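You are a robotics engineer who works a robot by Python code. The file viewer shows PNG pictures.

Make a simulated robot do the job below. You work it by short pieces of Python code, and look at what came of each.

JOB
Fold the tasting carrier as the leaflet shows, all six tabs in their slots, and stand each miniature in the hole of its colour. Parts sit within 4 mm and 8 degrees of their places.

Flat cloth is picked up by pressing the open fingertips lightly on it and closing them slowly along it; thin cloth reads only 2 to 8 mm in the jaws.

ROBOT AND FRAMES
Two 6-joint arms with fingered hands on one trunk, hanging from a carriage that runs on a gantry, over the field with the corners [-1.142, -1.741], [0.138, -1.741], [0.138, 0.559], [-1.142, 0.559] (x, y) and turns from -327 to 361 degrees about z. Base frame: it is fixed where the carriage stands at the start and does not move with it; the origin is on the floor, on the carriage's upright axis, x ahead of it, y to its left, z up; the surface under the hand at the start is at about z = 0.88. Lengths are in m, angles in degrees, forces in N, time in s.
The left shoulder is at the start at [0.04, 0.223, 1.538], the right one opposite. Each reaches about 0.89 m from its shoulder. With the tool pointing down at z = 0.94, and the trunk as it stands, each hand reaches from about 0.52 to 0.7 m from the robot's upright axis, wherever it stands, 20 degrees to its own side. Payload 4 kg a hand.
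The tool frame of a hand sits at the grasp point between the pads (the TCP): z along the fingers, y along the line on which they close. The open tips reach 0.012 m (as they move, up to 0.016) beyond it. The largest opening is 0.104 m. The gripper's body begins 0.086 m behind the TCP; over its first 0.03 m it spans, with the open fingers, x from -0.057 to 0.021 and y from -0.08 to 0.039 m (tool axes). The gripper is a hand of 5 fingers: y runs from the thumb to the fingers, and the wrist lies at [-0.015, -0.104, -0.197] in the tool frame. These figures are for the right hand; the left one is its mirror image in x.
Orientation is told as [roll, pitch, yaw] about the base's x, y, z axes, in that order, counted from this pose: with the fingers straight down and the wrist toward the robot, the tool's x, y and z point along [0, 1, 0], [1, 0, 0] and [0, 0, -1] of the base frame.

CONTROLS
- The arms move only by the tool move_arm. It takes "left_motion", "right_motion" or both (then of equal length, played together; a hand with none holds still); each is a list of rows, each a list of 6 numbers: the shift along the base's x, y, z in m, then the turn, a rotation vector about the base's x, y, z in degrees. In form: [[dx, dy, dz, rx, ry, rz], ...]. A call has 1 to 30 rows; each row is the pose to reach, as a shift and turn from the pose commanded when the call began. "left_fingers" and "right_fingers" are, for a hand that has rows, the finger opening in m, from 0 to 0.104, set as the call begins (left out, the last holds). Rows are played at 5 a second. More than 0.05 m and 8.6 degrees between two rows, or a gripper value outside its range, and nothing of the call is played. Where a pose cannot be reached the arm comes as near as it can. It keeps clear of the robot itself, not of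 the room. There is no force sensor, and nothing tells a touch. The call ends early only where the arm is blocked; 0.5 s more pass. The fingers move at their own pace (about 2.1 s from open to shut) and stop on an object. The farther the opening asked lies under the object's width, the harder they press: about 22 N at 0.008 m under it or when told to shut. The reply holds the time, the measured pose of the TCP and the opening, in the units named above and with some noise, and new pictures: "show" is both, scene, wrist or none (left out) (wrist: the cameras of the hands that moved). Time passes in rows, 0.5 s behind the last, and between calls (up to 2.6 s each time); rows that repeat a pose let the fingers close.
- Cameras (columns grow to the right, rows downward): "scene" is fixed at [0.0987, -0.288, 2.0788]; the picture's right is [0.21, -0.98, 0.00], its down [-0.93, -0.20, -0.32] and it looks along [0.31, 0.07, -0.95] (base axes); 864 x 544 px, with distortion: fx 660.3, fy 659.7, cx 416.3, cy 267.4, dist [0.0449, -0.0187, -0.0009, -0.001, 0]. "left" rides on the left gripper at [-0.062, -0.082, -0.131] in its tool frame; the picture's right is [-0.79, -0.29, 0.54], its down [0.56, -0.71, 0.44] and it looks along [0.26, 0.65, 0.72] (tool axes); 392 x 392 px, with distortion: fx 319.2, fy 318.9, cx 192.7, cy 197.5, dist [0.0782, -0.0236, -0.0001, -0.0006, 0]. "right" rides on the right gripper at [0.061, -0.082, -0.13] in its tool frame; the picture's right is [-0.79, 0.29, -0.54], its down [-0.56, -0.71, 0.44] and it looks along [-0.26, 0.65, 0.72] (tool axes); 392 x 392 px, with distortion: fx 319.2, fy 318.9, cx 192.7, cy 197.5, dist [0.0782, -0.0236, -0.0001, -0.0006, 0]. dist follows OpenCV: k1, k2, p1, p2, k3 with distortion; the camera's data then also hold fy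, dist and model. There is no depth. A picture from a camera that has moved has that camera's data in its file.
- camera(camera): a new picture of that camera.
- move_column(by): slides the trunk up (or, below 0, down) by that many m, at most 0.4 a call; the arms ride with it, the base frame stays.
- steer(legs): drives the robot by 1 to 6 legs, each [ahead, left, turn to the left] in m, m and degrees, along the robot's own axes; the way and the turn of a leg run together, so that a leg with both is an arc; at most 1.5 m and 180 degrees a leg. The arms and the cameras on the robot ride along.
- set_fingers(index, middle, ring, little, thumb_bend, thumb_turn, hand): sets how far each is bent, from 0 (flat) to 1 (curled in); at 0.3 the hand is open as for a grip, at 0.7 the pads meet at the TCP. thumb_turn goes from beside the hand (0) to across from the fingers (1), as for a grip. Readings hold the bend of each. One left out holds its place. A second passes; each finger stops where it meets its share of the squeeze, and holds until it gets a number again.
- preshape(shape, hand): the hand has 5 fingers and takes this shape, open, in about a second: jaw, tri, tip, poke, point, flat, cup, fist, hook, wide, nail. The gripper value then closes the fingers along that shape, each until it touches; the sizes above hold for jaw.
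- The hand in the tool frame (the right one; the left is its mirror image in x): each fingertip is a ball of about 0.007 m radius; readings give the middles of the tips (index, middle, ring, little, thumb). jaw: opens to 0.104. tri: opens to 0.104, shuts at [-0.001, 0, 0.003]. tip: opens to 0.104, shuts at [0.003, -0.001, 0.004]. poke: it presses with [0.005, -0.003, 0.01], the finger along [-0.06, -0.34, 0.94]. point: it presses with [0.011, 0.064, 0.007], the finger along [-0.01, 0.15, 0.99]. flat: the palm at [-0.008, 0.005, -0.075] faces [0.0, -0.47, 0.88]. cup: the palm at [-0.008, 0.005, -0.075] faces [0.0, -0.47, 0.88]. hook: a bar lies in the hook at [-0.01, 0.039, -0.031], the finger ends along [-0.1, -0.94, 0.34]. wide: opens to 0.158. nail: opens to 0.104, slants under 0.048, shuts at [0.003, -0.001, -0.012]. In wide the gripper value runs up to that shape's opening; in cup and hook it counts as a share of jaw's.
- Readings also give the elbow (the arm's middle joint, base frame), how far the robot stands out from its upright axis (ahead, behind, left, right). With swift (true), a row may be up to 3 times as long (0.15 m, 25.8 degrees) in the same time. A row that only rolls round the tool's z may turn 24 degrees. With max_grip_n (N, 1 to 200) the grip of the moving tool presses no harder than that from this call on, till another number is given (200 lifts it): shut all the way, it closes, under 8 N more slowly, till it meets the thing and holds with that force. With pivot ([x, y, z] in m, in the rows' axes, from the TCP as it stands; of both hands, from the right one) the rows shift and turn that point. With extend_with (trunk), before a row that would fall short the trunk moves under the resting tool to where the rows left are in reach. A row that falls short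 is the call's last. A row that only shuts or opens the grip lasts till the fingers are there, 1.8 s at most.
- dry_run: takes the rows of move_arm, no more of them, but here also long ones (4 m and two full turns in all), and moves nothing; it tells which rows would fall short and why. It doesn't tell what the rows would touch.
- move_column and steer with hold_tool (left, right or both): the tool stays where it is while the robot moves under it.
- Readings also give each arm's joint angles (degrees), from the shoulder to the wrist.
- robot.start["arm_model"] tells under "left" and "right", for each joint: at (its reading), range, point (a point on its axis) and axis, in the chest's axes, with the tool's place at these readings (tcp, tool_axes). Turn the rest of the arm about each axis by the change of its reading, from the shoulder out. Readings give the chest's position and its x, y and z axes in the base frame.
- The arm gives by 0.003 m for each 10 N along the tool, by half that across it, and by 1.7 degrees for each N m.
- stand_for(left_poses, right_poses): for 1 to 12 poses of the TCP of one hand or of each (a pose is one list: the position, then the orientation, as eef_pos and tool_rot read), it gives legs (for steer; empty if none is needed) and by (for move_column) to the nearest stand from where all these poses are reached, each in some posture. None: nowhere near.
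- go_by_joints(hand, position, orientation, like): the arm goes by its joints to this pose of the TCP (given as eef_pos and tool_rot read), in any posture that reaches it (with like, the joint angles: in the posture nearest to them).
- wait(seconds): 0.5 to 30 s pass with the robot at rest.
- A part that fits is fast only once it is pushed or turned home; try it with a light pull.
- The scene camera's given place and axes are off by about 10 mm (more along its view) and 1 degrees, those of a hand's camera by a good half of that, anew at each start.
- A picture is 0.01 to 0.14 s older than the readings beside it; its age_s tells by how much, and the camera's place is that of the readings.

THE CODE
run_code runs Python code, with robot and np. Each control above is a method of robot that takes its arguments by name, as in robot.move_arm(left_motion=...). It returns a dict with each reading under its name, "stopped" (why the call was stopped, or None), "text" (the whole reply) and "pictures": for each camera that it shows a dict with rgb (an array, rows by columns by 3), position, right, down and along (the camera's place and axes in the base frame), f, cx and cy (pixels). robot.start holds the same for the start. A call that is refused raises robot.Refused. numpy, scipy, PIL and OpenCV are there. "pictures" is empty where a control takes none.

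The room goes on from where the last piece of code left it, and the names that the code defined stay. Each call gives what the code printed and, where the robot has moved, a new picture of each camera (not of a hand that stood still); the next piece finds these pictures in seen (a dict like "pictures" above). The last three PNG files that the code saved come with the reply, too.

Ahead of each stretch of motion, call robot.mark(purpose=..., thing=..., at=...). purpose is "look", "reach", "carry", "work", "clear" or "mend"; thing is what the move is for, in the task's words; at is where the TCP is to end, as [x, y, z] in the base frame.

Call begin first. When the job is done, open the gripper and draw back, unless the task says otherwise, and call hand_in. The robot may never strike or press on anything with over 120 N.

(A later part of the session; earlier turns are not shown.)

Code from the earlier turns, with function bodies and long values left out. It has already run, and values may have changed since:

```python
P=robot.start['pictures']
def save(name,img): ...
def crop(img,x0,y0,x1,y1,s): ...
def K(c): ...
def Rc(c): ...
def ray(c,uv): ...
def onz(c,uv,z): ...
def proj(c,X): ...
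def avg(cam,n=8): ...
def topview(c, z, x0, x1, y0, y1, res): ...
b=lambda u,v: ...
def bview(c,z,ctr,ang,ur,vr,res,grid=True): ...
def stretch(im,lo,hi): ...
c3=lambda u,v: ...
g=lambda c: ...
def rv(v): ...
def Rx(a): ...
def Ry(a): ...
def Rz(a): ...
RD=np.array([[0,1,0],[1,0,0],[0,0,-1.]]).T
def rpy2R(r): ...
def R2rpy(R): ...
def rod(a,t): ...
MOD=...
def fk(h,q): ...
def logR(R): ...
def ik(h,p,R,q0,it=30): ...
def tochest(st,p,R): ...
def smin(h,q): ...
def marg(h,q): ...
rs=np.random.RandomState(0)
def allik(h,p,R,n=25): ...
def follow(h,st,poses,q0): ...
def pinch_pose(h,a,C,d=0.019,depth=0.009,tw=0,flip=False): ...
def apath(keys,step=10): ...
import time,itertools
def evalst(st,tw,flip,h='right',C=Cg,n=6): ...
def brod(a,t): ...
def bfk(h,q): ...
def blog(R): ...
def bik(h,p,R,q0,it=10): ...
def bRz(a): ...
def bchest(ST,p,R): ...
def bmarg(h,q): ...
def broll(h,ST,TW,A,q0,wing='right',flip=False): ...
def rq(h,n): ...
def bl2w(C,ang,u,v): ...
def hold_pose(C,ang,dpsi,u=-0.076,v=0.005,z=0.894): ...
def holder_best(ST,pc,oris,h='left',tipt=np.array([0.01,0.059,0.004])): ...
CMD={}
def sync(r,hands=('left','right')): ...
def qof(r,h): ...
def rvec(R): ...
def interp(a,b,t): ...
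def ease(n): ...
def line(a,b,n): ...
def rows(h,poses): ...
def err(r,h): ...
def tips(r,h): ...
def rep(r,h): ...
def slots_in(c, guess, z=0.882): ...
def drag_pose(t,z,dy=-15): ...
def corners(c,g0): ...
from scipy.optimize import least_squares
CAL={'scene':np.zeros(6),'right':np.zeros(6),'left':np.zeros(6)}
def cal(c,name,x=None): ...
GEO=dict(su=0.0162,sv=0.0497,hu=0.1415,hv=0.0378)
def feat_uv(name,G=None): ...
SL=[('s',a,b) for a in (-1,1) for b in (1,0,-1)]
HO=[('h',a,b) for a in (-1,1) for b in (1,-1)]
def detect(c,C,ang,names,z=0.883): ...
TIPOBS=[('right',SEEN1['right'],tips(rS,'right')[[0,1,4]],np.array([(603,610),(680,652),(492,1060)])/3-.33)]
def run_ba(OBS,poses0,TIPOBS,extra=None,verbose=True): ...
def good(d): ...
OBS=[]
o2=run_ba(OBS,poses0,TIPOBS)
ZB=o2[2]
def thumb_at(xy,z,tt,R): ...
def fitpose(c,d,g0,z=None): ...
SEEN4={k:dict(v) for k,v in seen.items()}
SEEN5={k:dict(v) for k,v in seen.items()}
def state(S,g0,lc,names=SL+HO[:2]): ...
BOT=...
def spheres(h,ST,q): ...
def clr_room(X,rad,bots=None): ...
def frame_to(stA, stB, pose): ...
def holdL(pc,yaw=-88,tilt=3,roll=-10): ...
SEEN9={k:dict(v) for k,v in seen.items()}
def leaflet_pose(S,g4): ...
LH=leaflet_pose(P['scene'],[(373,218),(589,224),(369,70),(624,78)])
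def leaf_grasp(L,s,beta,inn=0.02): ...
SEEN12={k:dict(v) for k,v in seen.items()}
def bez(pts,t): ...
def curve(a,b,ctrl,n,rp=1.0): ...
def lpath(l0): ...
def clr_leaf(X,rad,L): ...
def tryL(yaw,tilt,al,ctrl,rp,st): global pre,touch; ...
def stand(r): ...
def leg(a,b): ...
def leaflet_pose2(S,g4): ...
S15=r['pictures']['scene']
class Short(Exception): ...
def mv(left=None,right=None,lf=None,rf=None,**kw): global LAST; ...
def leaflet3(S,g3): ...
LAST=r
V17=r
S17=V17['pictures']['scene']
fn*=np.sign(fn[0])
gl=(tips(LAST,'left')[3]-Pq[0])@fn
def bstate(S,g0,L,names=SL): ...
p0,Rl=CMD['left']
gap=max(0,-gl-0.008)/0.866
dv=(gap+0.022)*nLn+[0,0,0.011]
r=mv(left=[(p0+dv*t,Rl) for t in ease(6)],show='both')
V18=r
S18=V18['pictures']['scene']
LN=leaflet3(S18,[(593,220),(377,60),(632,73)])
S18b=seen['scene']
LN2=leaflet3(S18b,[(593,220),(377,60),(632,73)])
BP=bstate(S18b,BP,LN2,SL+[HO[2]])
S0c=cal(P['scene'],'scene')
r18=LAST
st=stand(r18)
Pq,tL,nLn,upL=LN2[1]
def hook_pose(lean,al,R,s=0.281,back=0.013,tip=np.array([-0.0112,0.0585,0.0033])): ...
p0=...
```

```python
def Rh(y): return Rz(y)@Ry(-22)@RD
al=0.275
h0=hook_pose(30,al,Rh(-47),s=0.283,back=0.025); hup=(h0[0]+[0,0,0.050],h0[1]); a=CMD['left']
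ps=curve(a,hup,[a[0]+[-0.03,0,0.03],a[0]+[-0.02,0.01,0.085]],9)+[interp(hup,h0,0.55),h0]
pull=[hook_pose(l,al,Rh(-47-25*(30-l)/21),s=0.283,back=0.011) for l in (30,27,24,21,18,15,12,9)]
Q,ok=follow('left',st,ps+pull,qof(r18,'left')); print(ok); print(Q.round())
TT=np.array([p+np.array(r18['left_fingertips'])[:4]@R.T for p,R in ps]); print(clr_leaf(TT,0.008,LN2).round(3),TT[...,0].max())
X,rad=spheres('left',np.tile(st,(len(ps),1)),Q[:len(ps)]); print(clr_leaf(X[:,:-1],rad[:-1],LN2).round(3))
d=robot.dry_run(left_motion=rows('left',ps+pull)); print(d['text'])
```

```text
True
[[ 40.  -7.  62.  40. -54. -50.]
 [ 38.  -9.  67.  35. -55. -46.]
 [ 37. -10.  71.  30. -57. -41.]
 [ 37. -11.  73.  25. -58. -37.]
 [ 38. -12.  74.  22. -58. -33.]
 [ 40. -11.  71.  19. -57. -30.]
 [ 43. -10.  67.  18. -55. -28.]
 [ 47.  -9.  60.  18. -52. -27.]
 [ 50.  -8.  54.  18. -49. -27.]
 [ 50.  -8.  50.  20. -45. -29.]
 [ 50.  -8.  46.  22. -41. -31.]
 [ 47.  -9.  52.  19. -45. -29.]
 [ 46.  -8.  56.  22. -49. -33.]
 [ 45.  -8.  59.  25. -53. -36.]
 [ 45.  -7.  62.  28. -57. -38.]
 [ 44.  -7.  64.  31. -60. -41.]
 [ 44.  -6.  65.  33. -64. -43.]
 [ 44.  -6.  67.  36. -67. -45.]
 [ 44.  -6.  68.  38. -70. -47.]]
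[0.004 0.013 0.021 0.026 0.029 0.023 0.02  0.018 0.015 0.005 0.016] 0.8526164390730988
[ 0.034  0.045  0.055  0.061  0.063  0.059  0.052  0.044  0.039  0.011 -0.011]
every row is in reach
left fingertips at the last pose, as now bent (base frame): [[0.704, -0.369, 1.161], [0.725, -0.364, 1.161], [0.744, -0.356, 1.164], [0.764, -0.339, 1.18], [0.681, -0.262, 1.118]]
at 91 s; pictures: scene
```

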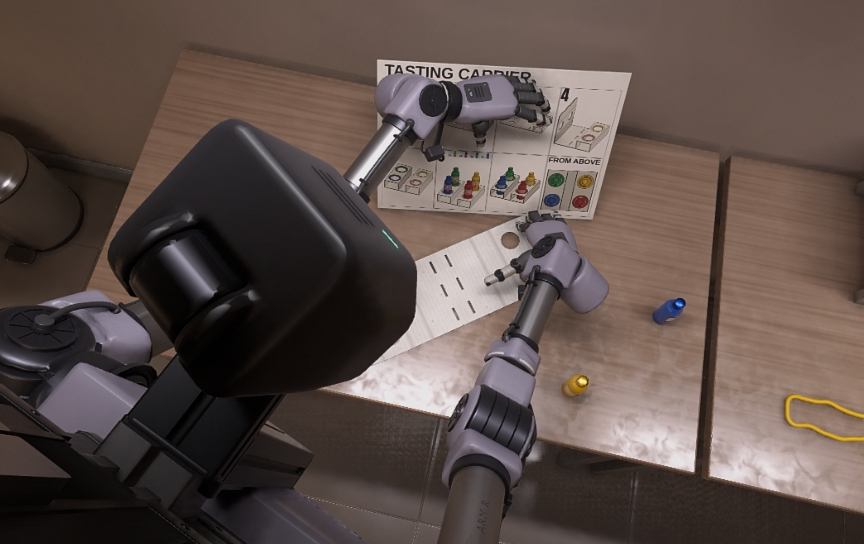

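```python
robot.mark(purpose='mend',thing='leaflet',at=list(map(float,pull[3][0])))
r=robot.set_fingers(thumb_bend=0.1,thumb_turn=0.1,hand='left'); LAST=r
r=mv(left=ps[:9]); rep(r,'left'); print(r['left_fingertips'])
r=mv(left=ps[9:]+pull[:4],show='both'); rep(r,'left'); rep(r,'right'); print(r['left_fingertips']); V19=r
```

```text
t 94.6 left [0.7803, -0.3033, 1.1467] [-0.1, -22.1, -47.0] err [-1.9  0.4  0.4 -0.1 -0.  -0. ] open 0.145 q [49.5, -8.2, 0.0, 54.6, 18.1, -49.6, -26.7] tipz [1.1657 1.1651 1.1681 1.1856 1.1971]
[[-0.0112, 0.0585, 0.0033], [0.0108, 0.0586, 0.0039], [0.0312, 0.0584, 0.0006], [0.0546, 0.0564, -0.0192], [-0.1047, -0.0468, -0.0732]]
t 96.3 left [0.7398, -0.3057, 1.1245] [0.2, -22.4, -57.7] err [-1.1  1.8  0.5 -0.2 -0.4  0.1] open 0.1469 q [44.1, -7.2, 0.0, 62.4, 28.2, -56.8, -38.2] tipz [1.1443 1.1433 1.1463 1.1639 1.1747]
t 96.3 right [0.5722, -0.4198, 0.8903] [-0.4, -5.7, 23.0] err [ 6.9  0.9  9.7  0.3 -1.7 -0. ] open 0.1481 q [36.4, -10.4, 0.0, 39.3, 25.5, -45.0, -54.2] tipz [0.8932 0.8955 0.8954 0.9198 0.9586]
[[-0.0114, 0.0591, 0.0029], [0.0108, 0.0586, 0.0039], [0.0312, 0.0584, 0.0006], [0.0546, 0.0564, -0.0192], [-0.1058, -0.0476, -0.0743]]
at 96 s; pictures: scene, left
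```

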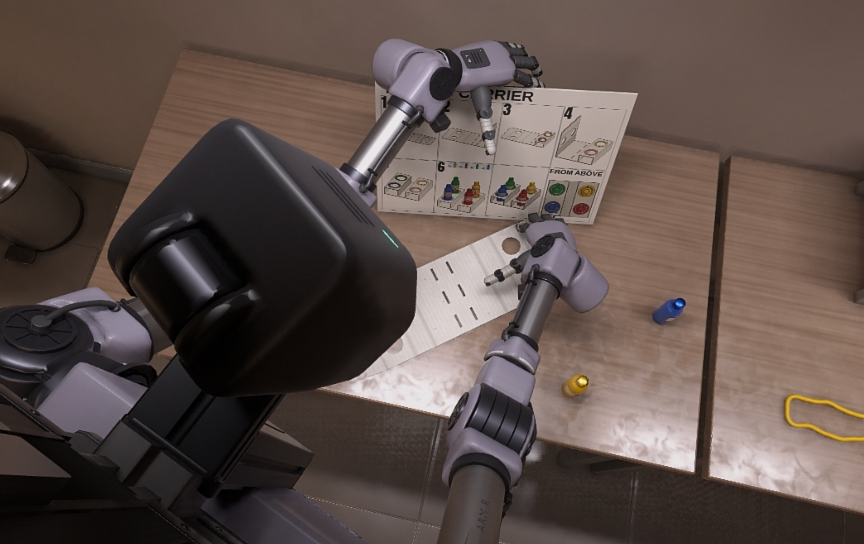

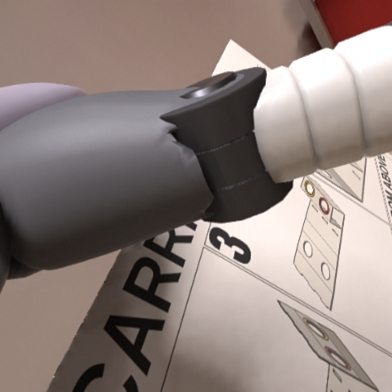

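```python
S19=V19['pictures']['scene']
def leaflet_pose3(S,g):  # corners: bl, br, tl, tr (None = hidden)
    c=cal(S,'scene'); ix=[i for i in range(4) if g[i] is not None]; uv=corners(S,[g[i] for i in ix])
    def pts(x):
        R=Rz(x[2])@Ry(x[3]); t=R@[0,-1,0]; up=R@[0,0,1]; b=np.array([x[0],x[1],0.8826])
        return np.array([b-t*.2112,b+t*.2112,b-t*.2112+up*.3029,b+t*.2112+up*.3029]),t,np.array([-t[1],t[0],0]),up
    s=least_squares(lambda x:(proj(c,pts(x)[0][ix])-uv).ravel(),[0.65,-0.32,12,25],x_scale=[.001,.001,.3,.3]); return s.x,pts(s.x),np.abs(s.fun).max()
L19=leaflet_pose3(S19,[(377,212),(592,224),None,(637,93)]); print(L19[0],L19[2]); BP=bstate(S19,(0.466,-0.29,-52),L19,SL+[HO[2]])
f19=np.cross(L19[1][3],L19[1][1]); f19*=np.sign(f19[0]); print('right tips to face',(tips(LAST,'right')-L19[1][0][0])@f19)
save('a.png',crop(S19['rgb'],480,170,620,270,8))
```

```text
[ 0.6322 -0.3174  9.1277 21.3609] 0.34872551090211346
6 [  0.4665  -0.2895 -51.5122] 0.1 corner in 7.0 along 305.9 leaflet off [ 9. -7.] lean 21.4
right tips to face [-0.0227 -0.0365 -0.0228 -0.019  -0.1725]
at 96 s; pictures: a.png
```

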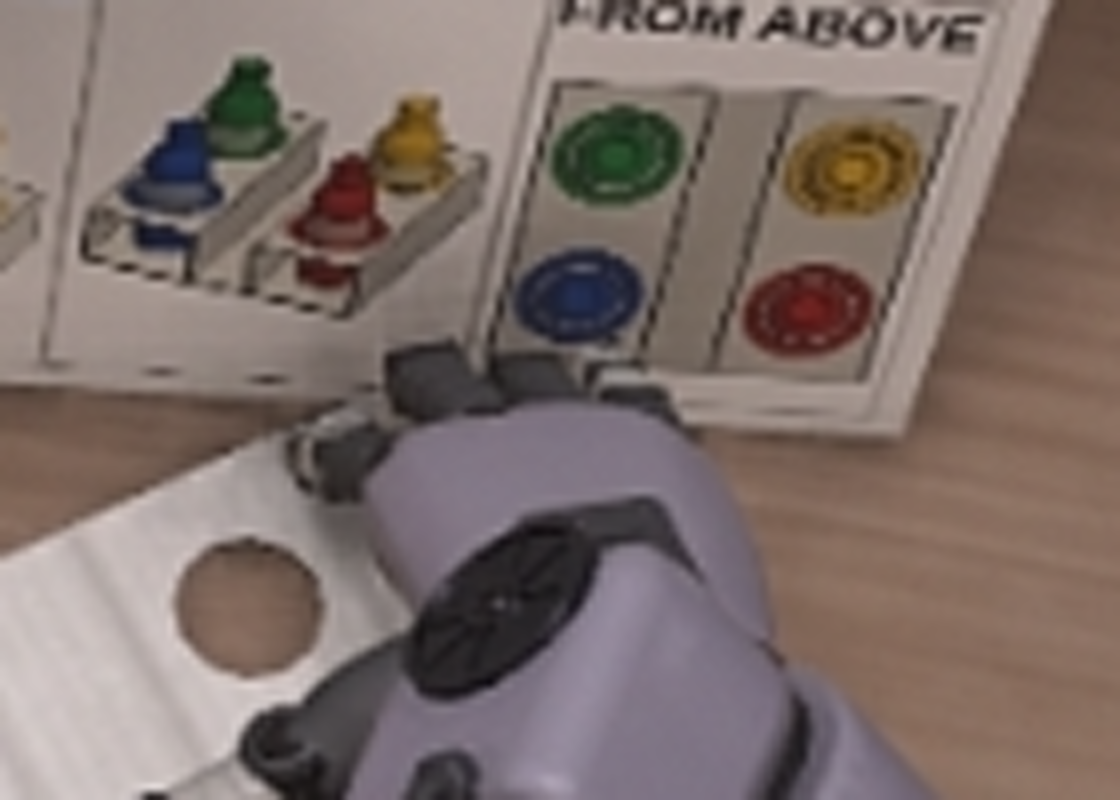

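```python
Pq,tL,nLn,upL=L19[1]; ti=tips(LAST,'left')[0]-Pq[0]; print(ti@tL,ti@upL,ti@f19)
al=ti@tL; bk=ti@f19
pull2=[hook_pose(l,al,Rh(-57.7-15*(21.4-l)/11.4),s=0.282,back=bk) for l in (20,18,16,14,12.3,11,10.2,10)]
Q,ok=follow('left',stand(LAST),pull2,qof(LAST,'left')); print(ok,Q[:,1].min()); PL19=CMD['left']
r=mv(left=pull2,show='both'); rep(r,'left'); rep(r,'right'); print(r['left_fingertips'],r['right_fingertips']); V20=r
save('a.png',crop(r['pictures']['scene']['rgb'],480,170,620,270,8))
```

```text
0.27243061865072005 0.28727740914094757 0.01603208882177347
True -6.985306687148799
t 100.9 left [0.7004, -0.3117, 1.1401] [0.5, -22.1, -72.6] err [ 0.4 -0.4  1.4  0.  -0.5  0.3] open 0.1472 q [43.6, -5.7, 0.0, 67.8, 38.7, -70.1, -48.2] tipz [1.1596 1.1586 1.1618 1.1795 1.1891]
t 100.9 right [0.572, -0.4213, 0.8875] [-0.4, -5.4, 23.0] err [ 6.7 -0.6  6.9  0.2 -1.4 -0. ] open 0.145 q [36.4, -10.4, 0.0, 39.0, 25.3, -44.9, -54.0] tipz [0.8887 0.8911 0.8924 0.9167 0.9561]
[[-0.0114, 0.0591, 0.0029], [0.0108, 0.0586, 0.0039], [0.0312, 0.0584, 0.0006], [0.0546, 0.0564, -0.0192], [-0.1056, -0.0498, -0.074]] [[0.0102, 0.0536, 0.0038], [-0.0104, 0.0382, 0.0001], [-0.0297, 0.0506, 0.0001], [-0.0561, 0.0605, -0.0232], [0.1037, -0.0496, -0.0743]]
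at 101 s; pictures: scene, right, left, a.png
```

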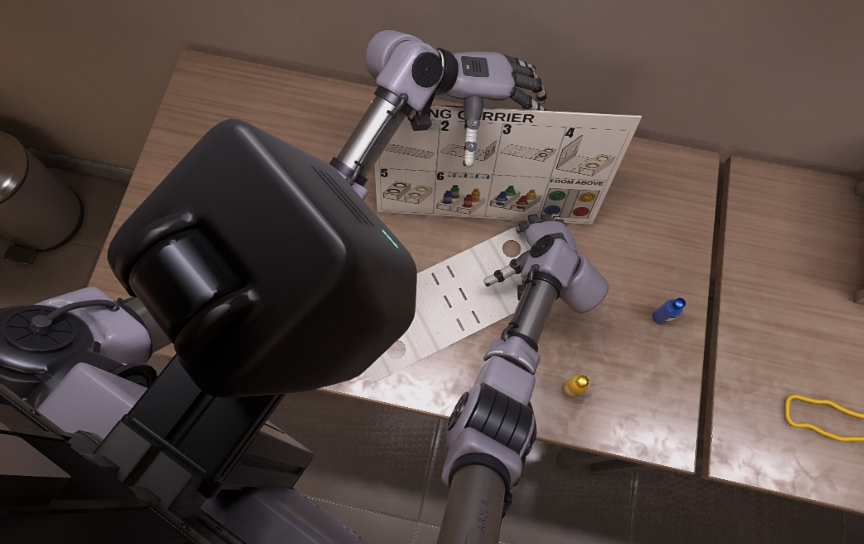

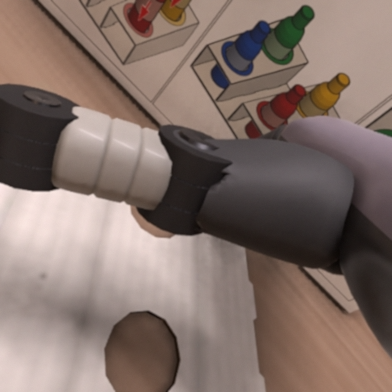

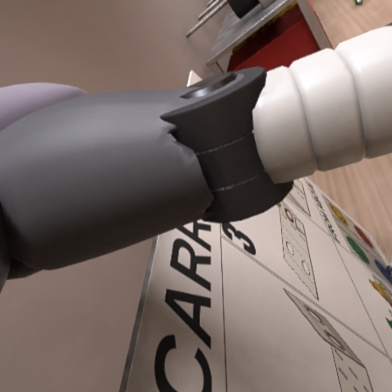

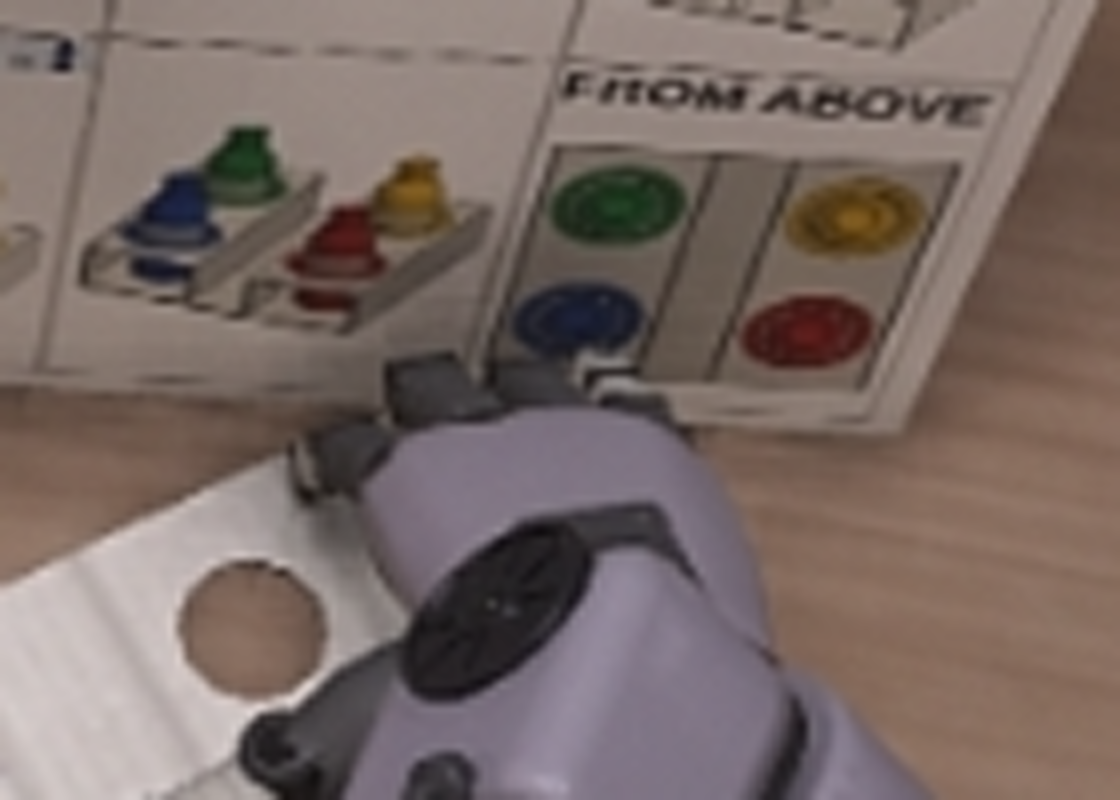

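```python
S20=seen['scene']
L20=leaflet_pose3(S20,[(376,211),(592,224),None,(641,116)]); print(L20[0],L20[2]); BP=bstate(S20,(0.461,-0.291,-51),L20,SL+[HO[2]])
save('a.png',crop(stretch(seen['right']['rgb'],0,220),60,20,260,180,6))
```

```text
[ 0.632  -0.3168  9.3314 11.1626] 0.3759461135391007
7 [  0.4595  -0.2941 -50.3463] 0.2 corner in 2.2 along 306.6 leaflet off [ 9. -7.] lean 11.2
at 101 s; pictures: a.png
```

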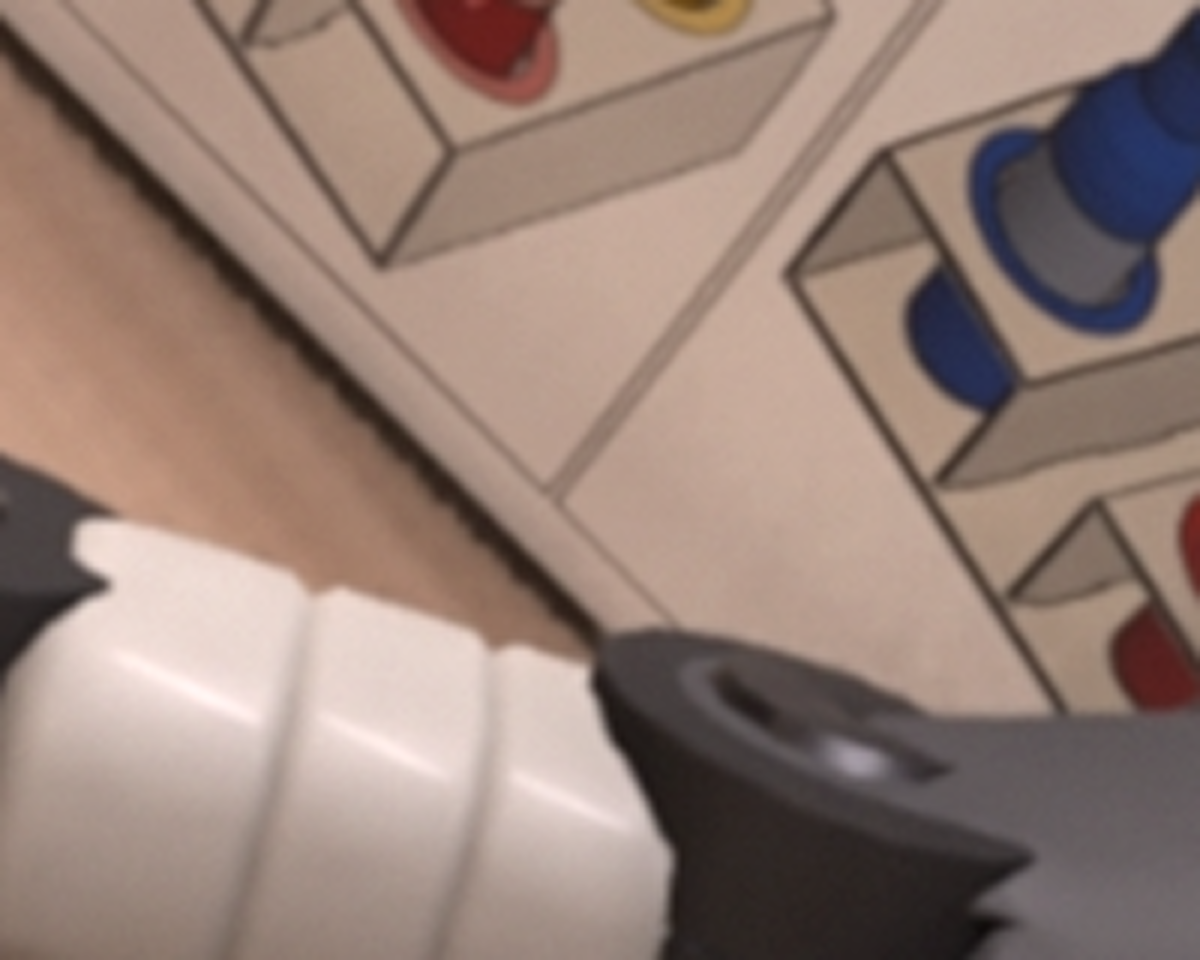

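```python
from scipy.optimize import minimize, brentq
gu,gv=np.meshgrid(np.linspace(-0.2,0.2,15),np.array([-0.07,-0.035,0.035,0.07])); GP=np.c_[gu.ravel(),gv.ravel()]
def trail(bp,path,hole=(0.1435,0.0383),slack=0.0115):
    x=np.array(bp,float); out=[]
    for f in path:
        for it in range(1):
            h=bl2w(x,x[2],*hole); d=f-h; L=np.linalg.norm(d)
            if L>slack:
                v=d/L*(L-slack); a=np.radians(x[2]); Rm=np.array([[np.cos(a),-np.sin(a)],[np.sin(a),np.cos(a)]])
                r_=(GP-hole)@Rm.T; pr_=np.c_[-r_[:,1],r_[:,0]]; s=np.linalg.norm(v)
                w=brentq(lambda w:np.sum(((v/s+w*pr_)*pr_).sum(1)/(np.linalg.norm(v/s+w*pr_,axis=1)+1e-9)),-30,30)*s
                x[2]+=np.degrees(w); x[:2]=h+v-bl2w((0,0),x[2],*hole)
        out.append(x.copy())
    return np.array(out)
HF=bl2w(BP,BP[2],0.1435,0.0383); print(HF)
def hpath(c,n=60): return [bez([HF,c[:2],c[2:4],c[4:6]],t) for t in np.linspace(0,1,n)]
def corners_w(x): return np.array([bl2w(x,x[2],u,v) for u,v in ((.211,.075),(.211,-.075),(-.211,-.075),(-.211,.075))])
def clear_b(x):
    a=np.radians(x[2]); o=[]
    for b in BOT.values():
        d=b-x[:2]; u=abs(d@[np.cos(a),np.sin(a)])-0.211; v=abs(d@[-np.sin(a),np.cos(a)])-0.075; o.append(np.hypot(max(u,0),max(v,0))-0.016)
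    return min(o)
goal=np.array([0.275,-0.262,-90])
c0=np.r_[HF+[-0.09,0],HF+[-0.18,-0.01],0.301,-0.405]; X=trail(BP,hpath(c0)); print('straight',X[-1])
def cost(c):
    X=trail(BP,hpath(c,30)); e=(X[-1]-goal)*[300,150,0.8]
    return np.r_[e,(c-c0)[:4]*4,max(0,0.025-min(clear_b(x) for x in X))*200]
s=least_squares(cost,c0,diff_step=1e-3); cH=s.x; X=trail(BP,hpath(cH)); print(cH,X[::6],X[-1],min(clear_b(x) for x in X)); print(np.array(hpath(cH,9)))
```

```text
[ 0.5806 -0.3801]
straight [   0.3006   -0.2553 -100.3952]
[ 0.5716 -0.2419  0.447  -0.375   0.3023 -0.4084] [[  0.4595  -0.2941 -50.3463]
 [  0.4504  -0.2795 -46.5205]
 [  0.4372  -0.2653 -43.3707]
 [  0.4214  -0.2552 -42.4946]
 [  0.4008  -0.2478 -44.3524]
 [  0.3779  -0.2439 -49.1633]
 [  0.3553  -0.2434 -56.0872]
 [  0.3336  -0.246  -64.2404]
 [  0.3126  -0.2508 -73.0968]
 [  0.2922  -0.2569 -82.314 ]] [  0.2752  -0.2618 -90.0652] 0.02443723393743589
[[ 0.5806 -0.3801]
 [ 0.572  -0.3403]
 [ 0.5537 -0.3215]
 [ 0.5267 -0.3195]
 [ 0.4923 -0.3299]
 [ 0.4516 -0.3483]
 [ 0.4055 -0.3704]
 [ 0.3554 -0.3919]
 [ 0.3023 -0.4084]]
at 101 s; pictures: none, as the robot has not moved
```

```python
p0,R0_=CMD['right']
robot.mark(purpose='reach',thing='tasting carrier',at=[0.53,-0.42,0.885])
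r=mv(right=[(p0+[-0.006,0,0.009],R0_),(p0+[-0.02,0,0.021],R0_)]); rep(r,'right')
r=robot.set_fingers(index=0.3,middle=0.19,hand='right'); LAST=r; print(r['right_fingertips']); it_=r['right_fingertips'][0]
c=robot.camera(camera='scene')['pictures']['scene']; BP=bstate(c,BP,L20,SL+[HO[2]]); HF=bl2w(BP,BP[2],0.1435,0.0383)
Rp=Rz(33)@Ry(-7)@Rx(-9)@RD
up_=thumb_at(HF,0.897,it_,Rp); dn_=thumb_at(HF,0.8835,it_,Rp); a=CMD['right']
ps=[interp(a,up_,t) for t in (0.3,0.75,1)]+[interp(up_,dn_,0.65),dn_]
dv=np.array([-0.080,0.012,0]); ps2=[(dn_[0]+dv*t,Rp) for t in ease(9)]
Q,ok=follow('right',stand(LAST),ps+ps2,qof(LAST,'right')); print(ok,Q[[4,-1]].round(),Q[:,1].min()); assert ok and Q[:,1].min()>-12
r=mv(right=ps); rep(r,'right'); print(r['right_fingertips'],tips(r,'right')[0],HF)
robot.mark(purpose='carry',thing='tasting carrier',at=list(map(float,ps2[-1][0])))
r=mv(right=ps2,show='scene'); rep(r,'right'); print(r['right_fingertips']); S21=r['pictures']['scene']
```

```text
t 101.8 right [0.5448, -0.4187, 0.9005] [0.0, -4.1, 23.0] err [-0.5  2.  -1.1  0.  -0.1  0. ] open 0.1442 q [28.6, -10.9, 0.0, 55.3, 20.6, -54.0, -49.7] tipz [0.8999 0.901  0.904  0.9286 0.9711]
[[0.0113, 0.058, 0.0025], [-0.0098, 0.0733, 0.0014], [-0.0297, 0.0506, 0.0001], [-0.0566, 0.0623, -0.0237], [0.1037, -0.0496, -0.0743]]
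6 [  0.4554  -0.2919 -50.7598] 0.3 corner in -2.5 along 304.9 leaflet off [ 9. -7.] lean 11.2
True [[ 24. -10.  58.  25. -50. -66.]
 [  9. -11.  80.  24. -58. -66.]] -10.971659423321736
t 104.6 right [0.5338, -0.4196, 0.8824] [-9.0, -7.4, 33.1] err [ 0.8 -0.2  1.8  0.2 -0.3  0.1] open 0.1465 q [24.3, -10.4, 0.0, 58.1, 25.7, -50.4, -66.4] tipz [0.8835 0.894  0.8934 0.9224 0.9327]
[[0.0107, 0.0566, 0.0046], [-0.0096, 0.0771, -0.0002], [-0.0297, 0.0506, 0.0001], [-0.0566, 0.0623, -0.0237], [0.1037, -0.0496, -0.0743]] [ 0.5761 -0.3803  0.8835] [ 0.5759 -0.3788]
t 106.9 right [0.4564, -0.4071, 0.8815] [-9.1, -7.7, 32.6] err [ 3.4  0.3  0.9  0.3 -0.6 -0.4] open 0.1466 q [8.6, -10.6, 0.0, 80.1, 24.2, -57.3, -65.6] tipz [0.8827 0.8935 0.8928 0.9219 0.9313]
[[0.0111, 0.0552, 0.0046], [-0.0096, 0.0771, -0.0002], [-0.0297, 0.0506, 0.0001], [-0.0566, 0.0623, -0.0237], [0.1037, -0.0496, -0.0743]]
at 107 s; pictures: scene, right
```

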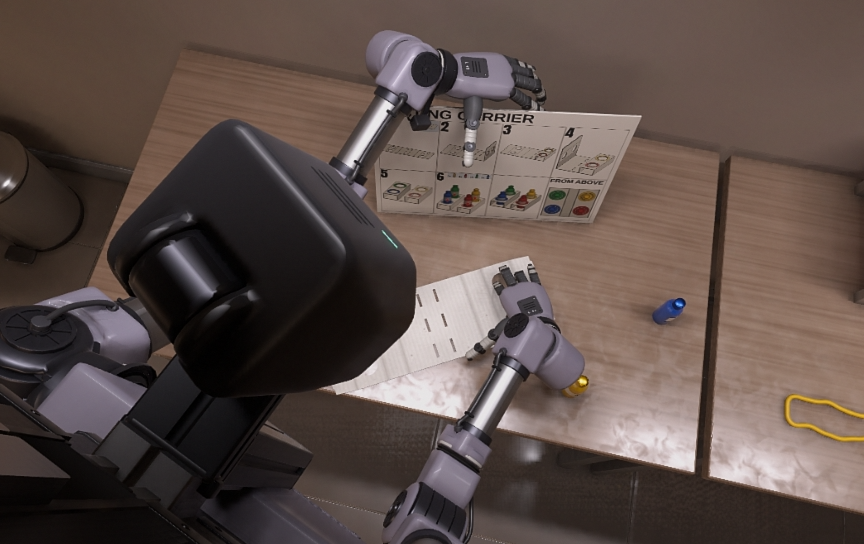

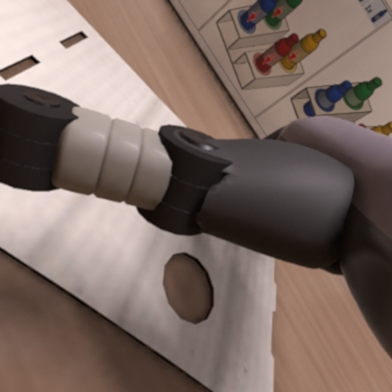

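```python
Pq,tL,nLn,upL=L20[1]; f20=np.cross(upL,tL); f20*=np.sign(f20[0]); ti=tips(LAST,'left')[0]-Pq[0]; al=ti@tL; bk=ti@f20; print(al,ti@upL,bk)
back=[hook_pose(l,al,Rh(-72.7+25*(l-11.2)/18.8),s=0.283,back=bk) for l in (12,14,17,20.5,24,27,29,30.3)]
e=hook_pose(30,al,Rh(-47),s=0.285,back=0.027); back+=[e,(e[0]+[0,0,0.022],e[1]),(e[0]+[-0.004,0.002,0.048],e[1]),(e[0]+[-0.015,0.01,0.062],e[1])]
Q,ok=follow('left',stand(LAST),back,qof(LAST,'left')); print(ok,Q[:,1].min()); assert ok
robot.mark(purpose='clear',thing='leaflet',at=list(map(float,back[-1][0])))
r=mv(left=back,show='scene'); rep(r,'left'); S22=r['pictures']['scene']
L22=leaflet_pose3(S22,[(377,212),(592,224),None,(631,77)]); print(L22[0],L22[2])
```

```text
0.27080420780794445 0.28182964572886876 0.009239393637715023
True -8.772143296548242
t 110.5 left [0.761, -0.2903, 1.1592] [0.2, -22.3, -47.4] err [ 0.3  0.2  0.1 -0.1 -0.3 -0.3] open 0.1478 q [44.8, -8.4, 0.0, 65.8, 16.7, -55.8, -25.4] tipz [1.1778 1.1779 1.1809 1.1985 1.2093]
[ 0.6296 -0.3179  9.8981 30.9173] 2.408798721399876
at 110 s; pictures: scene, left
```

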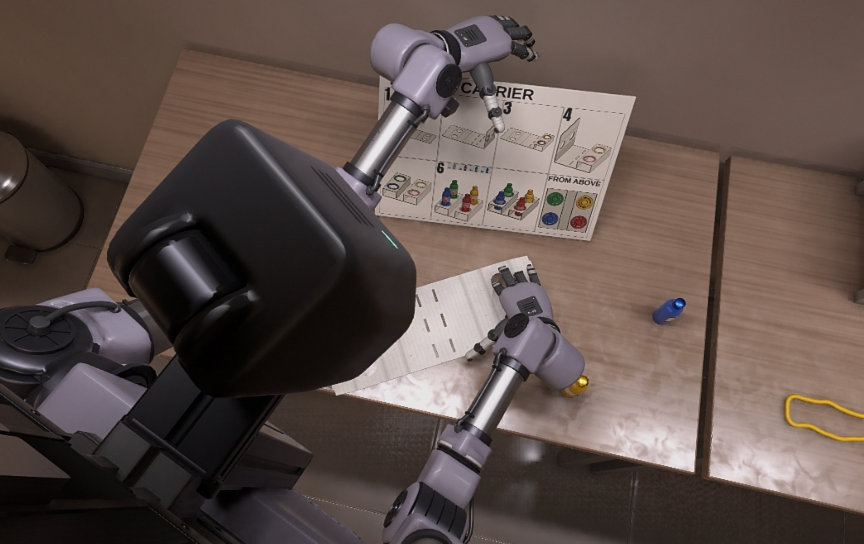

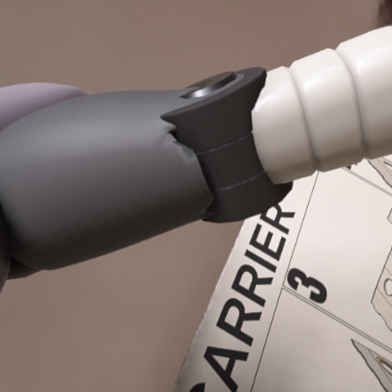

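```python
S22=seen['scene']
L22=leaflet_pose3(S22,[None,(590,240),None,(635,96)]); print(L22[0],L22[2])
L22=leaflet_pose3(S22,[(376,215),(590,240),None,(635,96)]); print(L22[0],L22[2],'home',LH[0][:4])
save('a.png',topview(cal(S22,'scene'),0.88,0.15,0.9,-0.75,0.1,0.0007))
```

```text
[ 0.6112 -0.3154  5.1603 30.3989] 4.888534022029489e-12
[ 0.6104 -0.3158  5.3734 30.3605] 0.18460923104544236 home [ 0.6231 -0.3099  0.883  11.0355]
at 110 s; pictures: a.png
```

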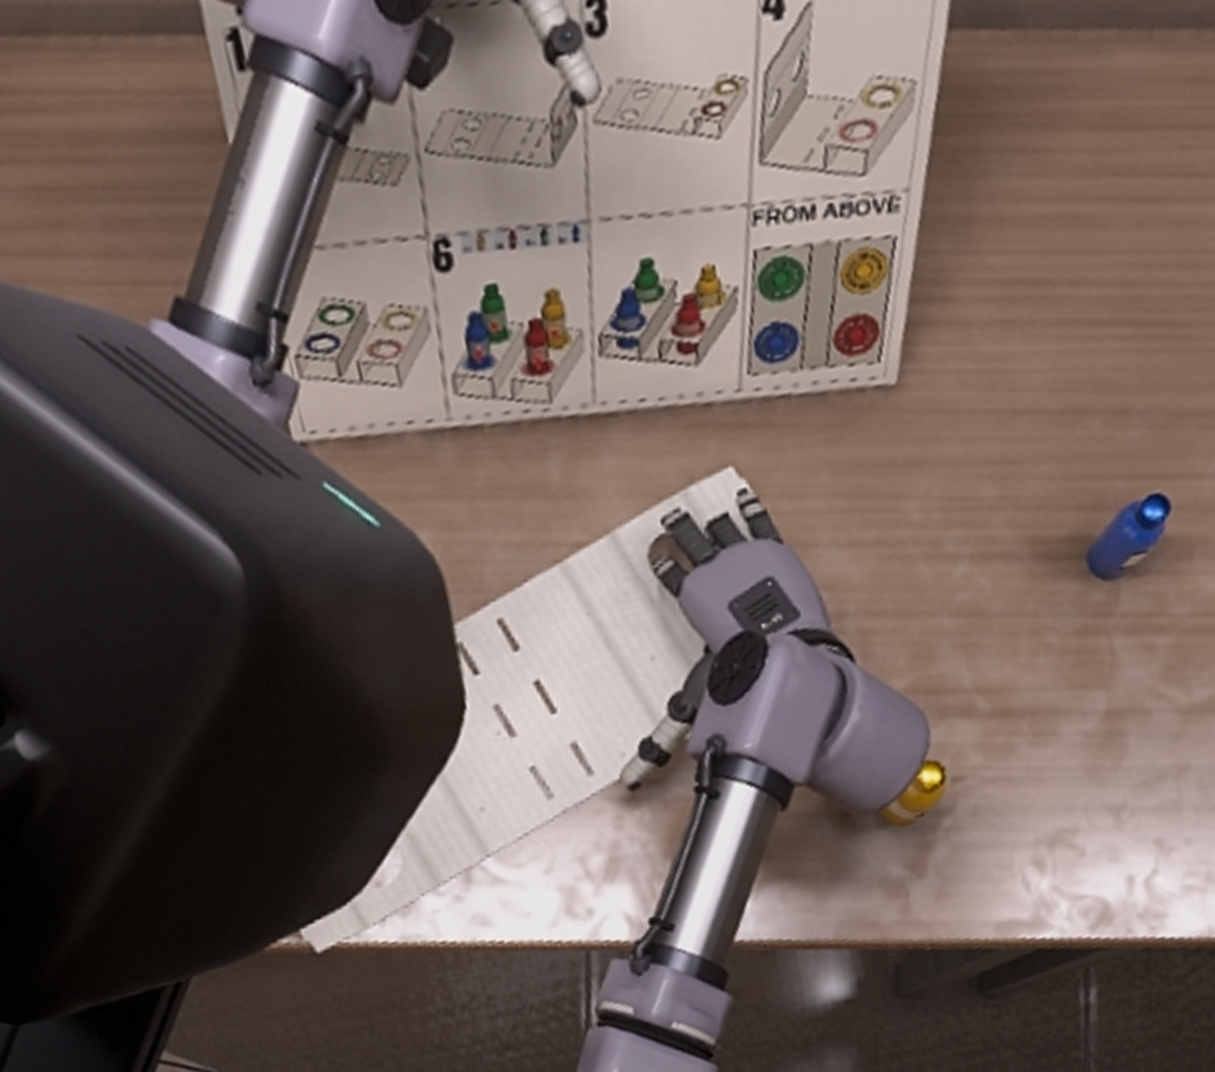

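```python
import inspect
def run_ba(OBS,poses0,TIPOBS,zp=(0.879,0.002),extra=None,verbose=True):
    nP=len(poses0)
    def unpack(x): return dict(scene=x[:6],right=x[6:12],left=x[12:18]),dict(zip(GEO,x[18:22])),x[22],x[23:23+3*nP].reshape(-1,3)
    def f(x):
        cl,G,z,ps=unpack(x); r=[cl['scene']/[.008,.008,.014,.7,.7,.7],cl['right']/[.004,.004,.007,.4,.4,.4],cl['left']/[.004,.004,.007,.4,.4,.4],[(z-zp[0])/zp[1]]]
        for nm,c,k,d in OBS:
            X=np.array([np.r_[bl2w(ps[k],ps[k][2],*feat_uv(f_,G)),z] for f_ in d])
            r.append(((proj(cal(c,nm,cl[nm]),X)-np.array(list(d.values())))/(0.25 if nm=='scene' else 0.9)).ravel())
        for nm,c,X,uv,sg in TIPOBS: r.append(((proj(cal(c,nm,cl[nm]),X)-uv)/sg).ravel())
        if extra: r+=extra(cl,G,z,ps)
        return np.concatenate(r)
    x0=np.r_[CAL['scene'],CAL['right'],CAL['left'],list(GEO.values()),zp[0],np.ravel(poses0)]
    s=least_squares(f,x0,x_scale='jac',loss='soft_l1'); cl,G,z,ps=unpack(s.x)
    sd=np.sqrt(np.diag(np.linalg.inv(s.jac.T@s.jac)))
    if verbose: print('rms',np.sqrt(np.mean(s.fun**2)).round(2),'max',np.abs(s.fun).max().round(1)); print(cl,{k:round(v,5) for k,v in G.items()},round(z,4)); print(ps); print('sd',sd[:23])
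    return cl,G,z,ps
TIPOBS=[t+(4,) for t in TIPOBS]
poses0=[tuple(p) for p in o2[3]]
def addview(nm,c,k,bp,names):
    d=good(detect(cal(c,nm),bp[:2],bp[2],names,ZB)); print(nm,k,list(d))
    if d: OBS.append((nm,c,k,d))
for Ss,Rr_,bp,hs in ((SEEN4['scene'],SEEN4['right'],(0.4729,-0.3115,-47.4),[]),(SEEN5['scene'],SEEN5['right'],(0.4677,-0.3115,-47.9),[HO[2]]),(SEEN9['scene'],SEEN9['right'],(0.491,-0.3201,-44.0),[HO[2]]),(SEEN12['scene'],SEEN12['right'],(0.4714,-0.2985,-48.7),[HO[3]])):
    if hs:
        k=len(poses0); poses0.append(bp); addview('scene',Ss,k,bp,SL+HO[:2]); addview('right',Rr_,k,bp,hs)
o3=run_ba(OBS,poses0,TIPOBS); o4=run_ba(OBS,poses0,TIPOBS,zp=(0.879,0.02))
```

```text
scene 4 [('s', -1, 1), ('s', -1, 0), ('s', -1, -1), ('s', 1, 1), ('s', 1, 0), ('h', -1, 1), ('h', -1, -1)]
right 4 []
scene 5 [('s', -1, 1), ('s', -1, 0), ('s', -1, -1), ('s', 1, 1), ('s', 1, 0), ('h', -1, 1), ('h', -1, -1)]
right 5 [('h', 1, 1)]
scene 6 [('s', -1, 1), ('s', -1, 0), ('s', -1, -1), ('s', 1, 1), ('s', 1, 0), ('s', 1, -1), ('h', -1, 1), ('h', -1, -1)]
right 6 []
rms 0.65 max 2.8
{'scene': array([ 0.0021, -0.0008,  0.002 , -0.5125, -0.2756,  0.8546]), 'right': array([-0.0029, -0.0005, -0.0097, -0.8268,  0.2672, -0.1084]), 'left': array([ 0.,  0., -0., -0.,  0., -0.])} {'su': np.float64(0.01642), 'sv': np.float64(0.05055), 'hu': np.float64(0.14401), 'hv': np.float64(0.03842)} 0.8793
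[[  0.4601  -0.309  -48.3043]
 [  0.4657  -0.314  -47.7611]
 [  0.4685  -0.3187 -47.1137]
 [  0.4295  -0.3058 -51.0531]
 [  0.4693  -0.3124 -47.9629]
 [  0.4927  -0.3211 -44.0967]
 [  0.4731  -0.2994 -48.7897]]
sd [0.0064 0.0058 0.0048 0.2689 0.2908 0.2305 0.0013 0.0016 0.0026 0.2086 0.1433 0.2288 0.004  0.004  0.007  0.4    0.4    0.4    0.0001 0.0002 0.0006 0.0002
 0.0019]
rms 0.65 max 2.7
{'scene': array([ 0.0017, -0.0006,  0.002 , -0.505 , -0.2774,  0.8168]), 'right': array([-0.0028, -0.001 , -0.011 , -0.7761,  0.2599, -0.1112]), 'left': array([ 0., -0.,  0.,  0.,  0., -0.])} {'su': np.float64(0.0164), 'sv': np.float64(0.05049), 'hu': np.float64(0.14383), 'hv': np.float64(0.03838)} 0.8807
[[  0.4592  -0.3087 -48.3422]
 [  0.4648  -0.3137 -47.7989]
 [  0.4675  -0.3184 -47.1514]
 [  0.4286  -0.3055 -51.0936]
 [  0.4684  -0.3122 -48.001 ]
 [  0.4917  -0.3209 -44.1356]
 [  0.4722  -0.2992 -48.828 ]]
sd [0.0064 0.0058 0.0048 0.2691 0.2889 0.2543 0.0014 0.0022 0.0047 0.2533 0.1425 0.229  0.004  0.004  0.007  0.4    0.4    0.4    0.0001 0.0003 0.0008 0.0002
 0.0043]
at 110 s; pictures: none, as the robot has not moved
```

```python
CAL.update(o3[0]); GEO.update(o3[1]); ZB=o3[2]; ZT=0.8768
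H1,L1,L2,L3=0.0738,0.041,0.0573,0.0387
Sc=cal(S15,'scene')
BOT={k:onz(Sc,v,ZT)[0][:2] for k,v in dict(green=(331.3,249.8),red=(272.3,352.3),blue=(660.5,315.8),yellow=(570.5,388)).items()}; print(BOT)
print('edge',onz(cal(P['scene'],'scene'),[(69,335),(200,365.5),(300,388),(440,417),(695,472)],ZT))
for h in MOD: MOD[h]['rng'][1,0]=-19   # margin 7 = body limit
Cg=np.array([0.277,-0.262])
def pinch_pose(h,a,C,d=0.020,depth=0.009,tw=0,flip=False):
    s=1 if h=='right' else -1
    f=np.radians(np.cumsum(a)); u=H1+L1*np.cos(f[0])+L2*np.cos(f[1])+d*np.cos(f[2]); w=L1*np.sin(f[0])+L2*np.sin(f[1])+d*np.sin(f[2])
    p=np.array([C[0]-0.074+depth,C[1]-s*u,ZT+0.00125+w])
    R0=np.array([[0,-1,0],[0,0,-1],[1,0,0.]]).T
    return p,Rx(-s*np.degrees(f[2]))@Rz(s*tw)@R0
keys=[(0,0,0),(30,12,12),(80,25,35),(98,50,95),(91,80,99),(90,90,90),(102,78,102)]
t0=time.time(); BEST=[]
for f0 in (0,15):
    n=16000
    ST=np.c_[rs.uniform(-0.26,-0.03,n),rs.uniform(-0.16,0.02,n),rs.uniform(1.41,1.51,n),rs.uniform(-16,8,n)]; TW=rs.uniform(-15,-6,n)
    AA=[np.array([f0*.25,f0*.25,f0*.5])]+[a for a in apath(keys,12) if a.sum()>=f0+8]
    o=broll('right',ST,TW,AA,np.tile([-25,20,100,140,35,55.],(n,1)))
    sr=np.where(o['ok'],np.minimum(o['m'],o['s']*260),-1); ii=np.where(sr>8.5)[0]
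    lat=(bRz(-ST[ii,3])@(np.r_[Cg,0]-ST[ii,:3])[...,None])[:,1,0]; ii=ii[np.argsort(-lat)[:700]]
    n=len(ii); best=np.full(n,-1.); info=[None]*n
    for yaw,tilt,roll in itertools.product((-100,-90,-80),(0,5,10),(-15,-8)):
        R=Rz(yaw)@Ry(-tilt)@Rx(roll)@RD; p=np.array([Cg[0]+0.025,Cg[1]+0.05,0.887])-R@np.array([0.011,0.062,0.003])
        q,ok,Jw,Pp=bik('left',*bchest(ST[ii],p,R),np.tile([20,-12,45,-135,60,70.],(n,1)),10)
        s_=np.linalg.svd(Jw,compute_uv=False)[:,-1]; cl=clr_room(*[x[...,:-1,:] if x.ndim>1 else x[:-1] for x in spheres('left',ST[ii],q)])
        m=np.where(ok,np.minimum(np.minimum(bmarg('left',q),s_*300),cl*600),-1)
        for k in np.where(m>best)[0]: best[k]=m[k]; info[k]=((yaw,tilt,roll),round(s_[k],3),round(cl[k],3),q[k].round())
    sc_=np.minimum(best,sr[ii]); print(f0,(sr>8.5).sum(),round(time.time()-t0))
    for k in np.argsort(-sc_)[:8]:
        i=ii[k]; print('  ',ST[i].round(3),round(TW[i]),round(o['s'][i],3),round(o['m'][i]),o['q0'][i].round(),o['q1'][i].round(),'|',*info[k])
```

```text
{'green': array([ 0.5027, -0.0424]), 'red': array([0.285 , 0.0104]), 'blue': array([ 0.512 , -0.6775]), 'yellow': array([ 0.3409, -0.533 ])}
edge [[ 0.2356  0.3787  0.8768]
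 [ 0.2334  0.1303  0.8768]
 [ 0.2334 -0.0568  0.8768]
 [ 0.2385 -0.3136  0.8768]
 [ 0.2457 -0.7628  0.8768]]
0 1508 14
   [-0.103 -0.078  1.485 -1.855] -14 0.043 9 [-31.  21.  93. 152.  14.  55.] [-30.   4.  77. -60.  41. -48.] | (-100, 10, -15) 0.031 0.021 [  32.  -10.   21. -141.   75.   75.]
   [-0.066 -0.068  1.477 -4.469] -12 0.037 9 [-35.  24.  95. 154.  11.  54.] [-34.   5.  79. -59.  44. -50.] | (-100, 10, -15) 0.074 0.021 [  18.  -10.   45. -143.   83.   82.]
   [-0.117 -0.089  1.489  0.115] -13 0.044 9 [-30.  20.  93. 150.  15.  57.] [-29.   3.  76. -58.  40. -50.] | (-100, 10, -8) 0.042 0.016 [  29.  -10.   27. -141.   73.   70.]
   [-0.058 -0.081  1.494 -2.045] -13 0.035 9 [-36.  20.  95. 139.  12.  67.] [-35.   3.  76. -55.  44. -56.] | (-100, 10, -15) 0.065 0.021 [  19.  -10.   40. -144.   81.   78.]
   [-0.048 -0.077  1.486 -3.323] -13 0.037 9 [-37.  21.  96. 142.  12.  65.] [-36.   4.  78. -57.  44. -54.] | (-100, 10, -15) 0.078 0.021 [  16.  -10.   48. -144.   83.   81.]
   [-0.131 -0.092  1.494  0.038] -12 0.041 9 [-28.  20.  89. 154.  13.  53.] [-26.   2.  72. -57.  41. -52.] | (-90, 5, -15) 0.042 0.019 [  29.  -10.   28. -144.   72.   84.]
   [-0.081 -0.063  1.484 -3.852] -13 0.036 9 [-32.  24.  93. 155.  11.  53.] [-31.   5.  77. -58.  44. -50.] | (-100, 10, -15) 0.057 0.021 [  24.  -10.   36. -142.   79.   79.]
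   [-0.08  -0.073  1.486 -4.34 ] -13 0.036 9 [-32.  22.  93. 155.  11.  51.] [-31.   4.  77. -60.  44. -50.] | (-100, 10, -15) 0.061 0.021 [  22.   -9.   38. -141.   80.   79.]
15 3801 40
   [-0.088 -0.05   1.476 -8.144] -13 0.041 10 [-29.  19.  96. 141.  17.  48.] [-28.   7.  77. -65.  45. -43.] | (-100, 10, -15) 0.066 0.021 [  22.   -9.   41. -140.   80.   83.]
   [-0.099 -0.046  1.458 -8.425] -15 0.041 10 [-29.  20.  99. 146.  21.  44.] [-28.   8.  81. -69.  43. -36.] | (-100, 10, -15) 0.07 0.021 [  23.   -9.   43. -140.   82.   85.]
   [-0.096 -0.044  1.489 -7.91 ] -12 0.04 11 [-27.  19.  92. 142.  15.  47.] [-26.   7.  71. -61.  47. -48.] | (-100, 10, -15) 0.047 0.021 [  27.   -9.   29. -139.   75.   79.]
   [-0.126 -0.051  1.483 -8.008] -12 0.039 10 [-24.  18.  90. 149.  15.  38.] [-22.   6.  71. -65.  46. -45.] | (-100, 5, -15) 0.039 0.038 [  32.   -9.   26. -143.   75.   82.]
   [-0.143 -0.057  1.481 -6.297] -12 0.042 10 [-23.  18.  91. 148.  17.  39.] [-21.   5.  71. -65.  45. -44.] | (-90, 5, -15) 0.054 0.022 [  28.   -9.   34. -142.   72.   90.]
   [ -0.047  -0.037   1.433 -12.298] -12 0.038 10 [-35.  26. 105. 152.  19.  41.] [-35.  10.  87. -68.  47. -38.] | (-100, 10, -15) 0.108 0.017 [   9.   -9.   67. -141.   89.   93.]
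   [ -0.062  -0.045   1.471 -10.14 ] -13 0.038 11 [-32.  20.  98. 142.  16.  47.] [-31.   7.  78. -65.  47. -44.] | (-100, 10, -15) 0.086 0.021 [  15.   -9.   52. -140.   83.   86.]
   [ -0.068  -0.019   1.444 -13.051] -15 0.037 10 [-30.  24. 100. 154.  18.  38.] [-30.  12.  84. -70.  47. -33.] | (-100, 10, -15) 0.095 0.021 [  14.   -9.   58. -141.   84.   92.]
at 110 s; pictures: none, as the robot has not moved
```

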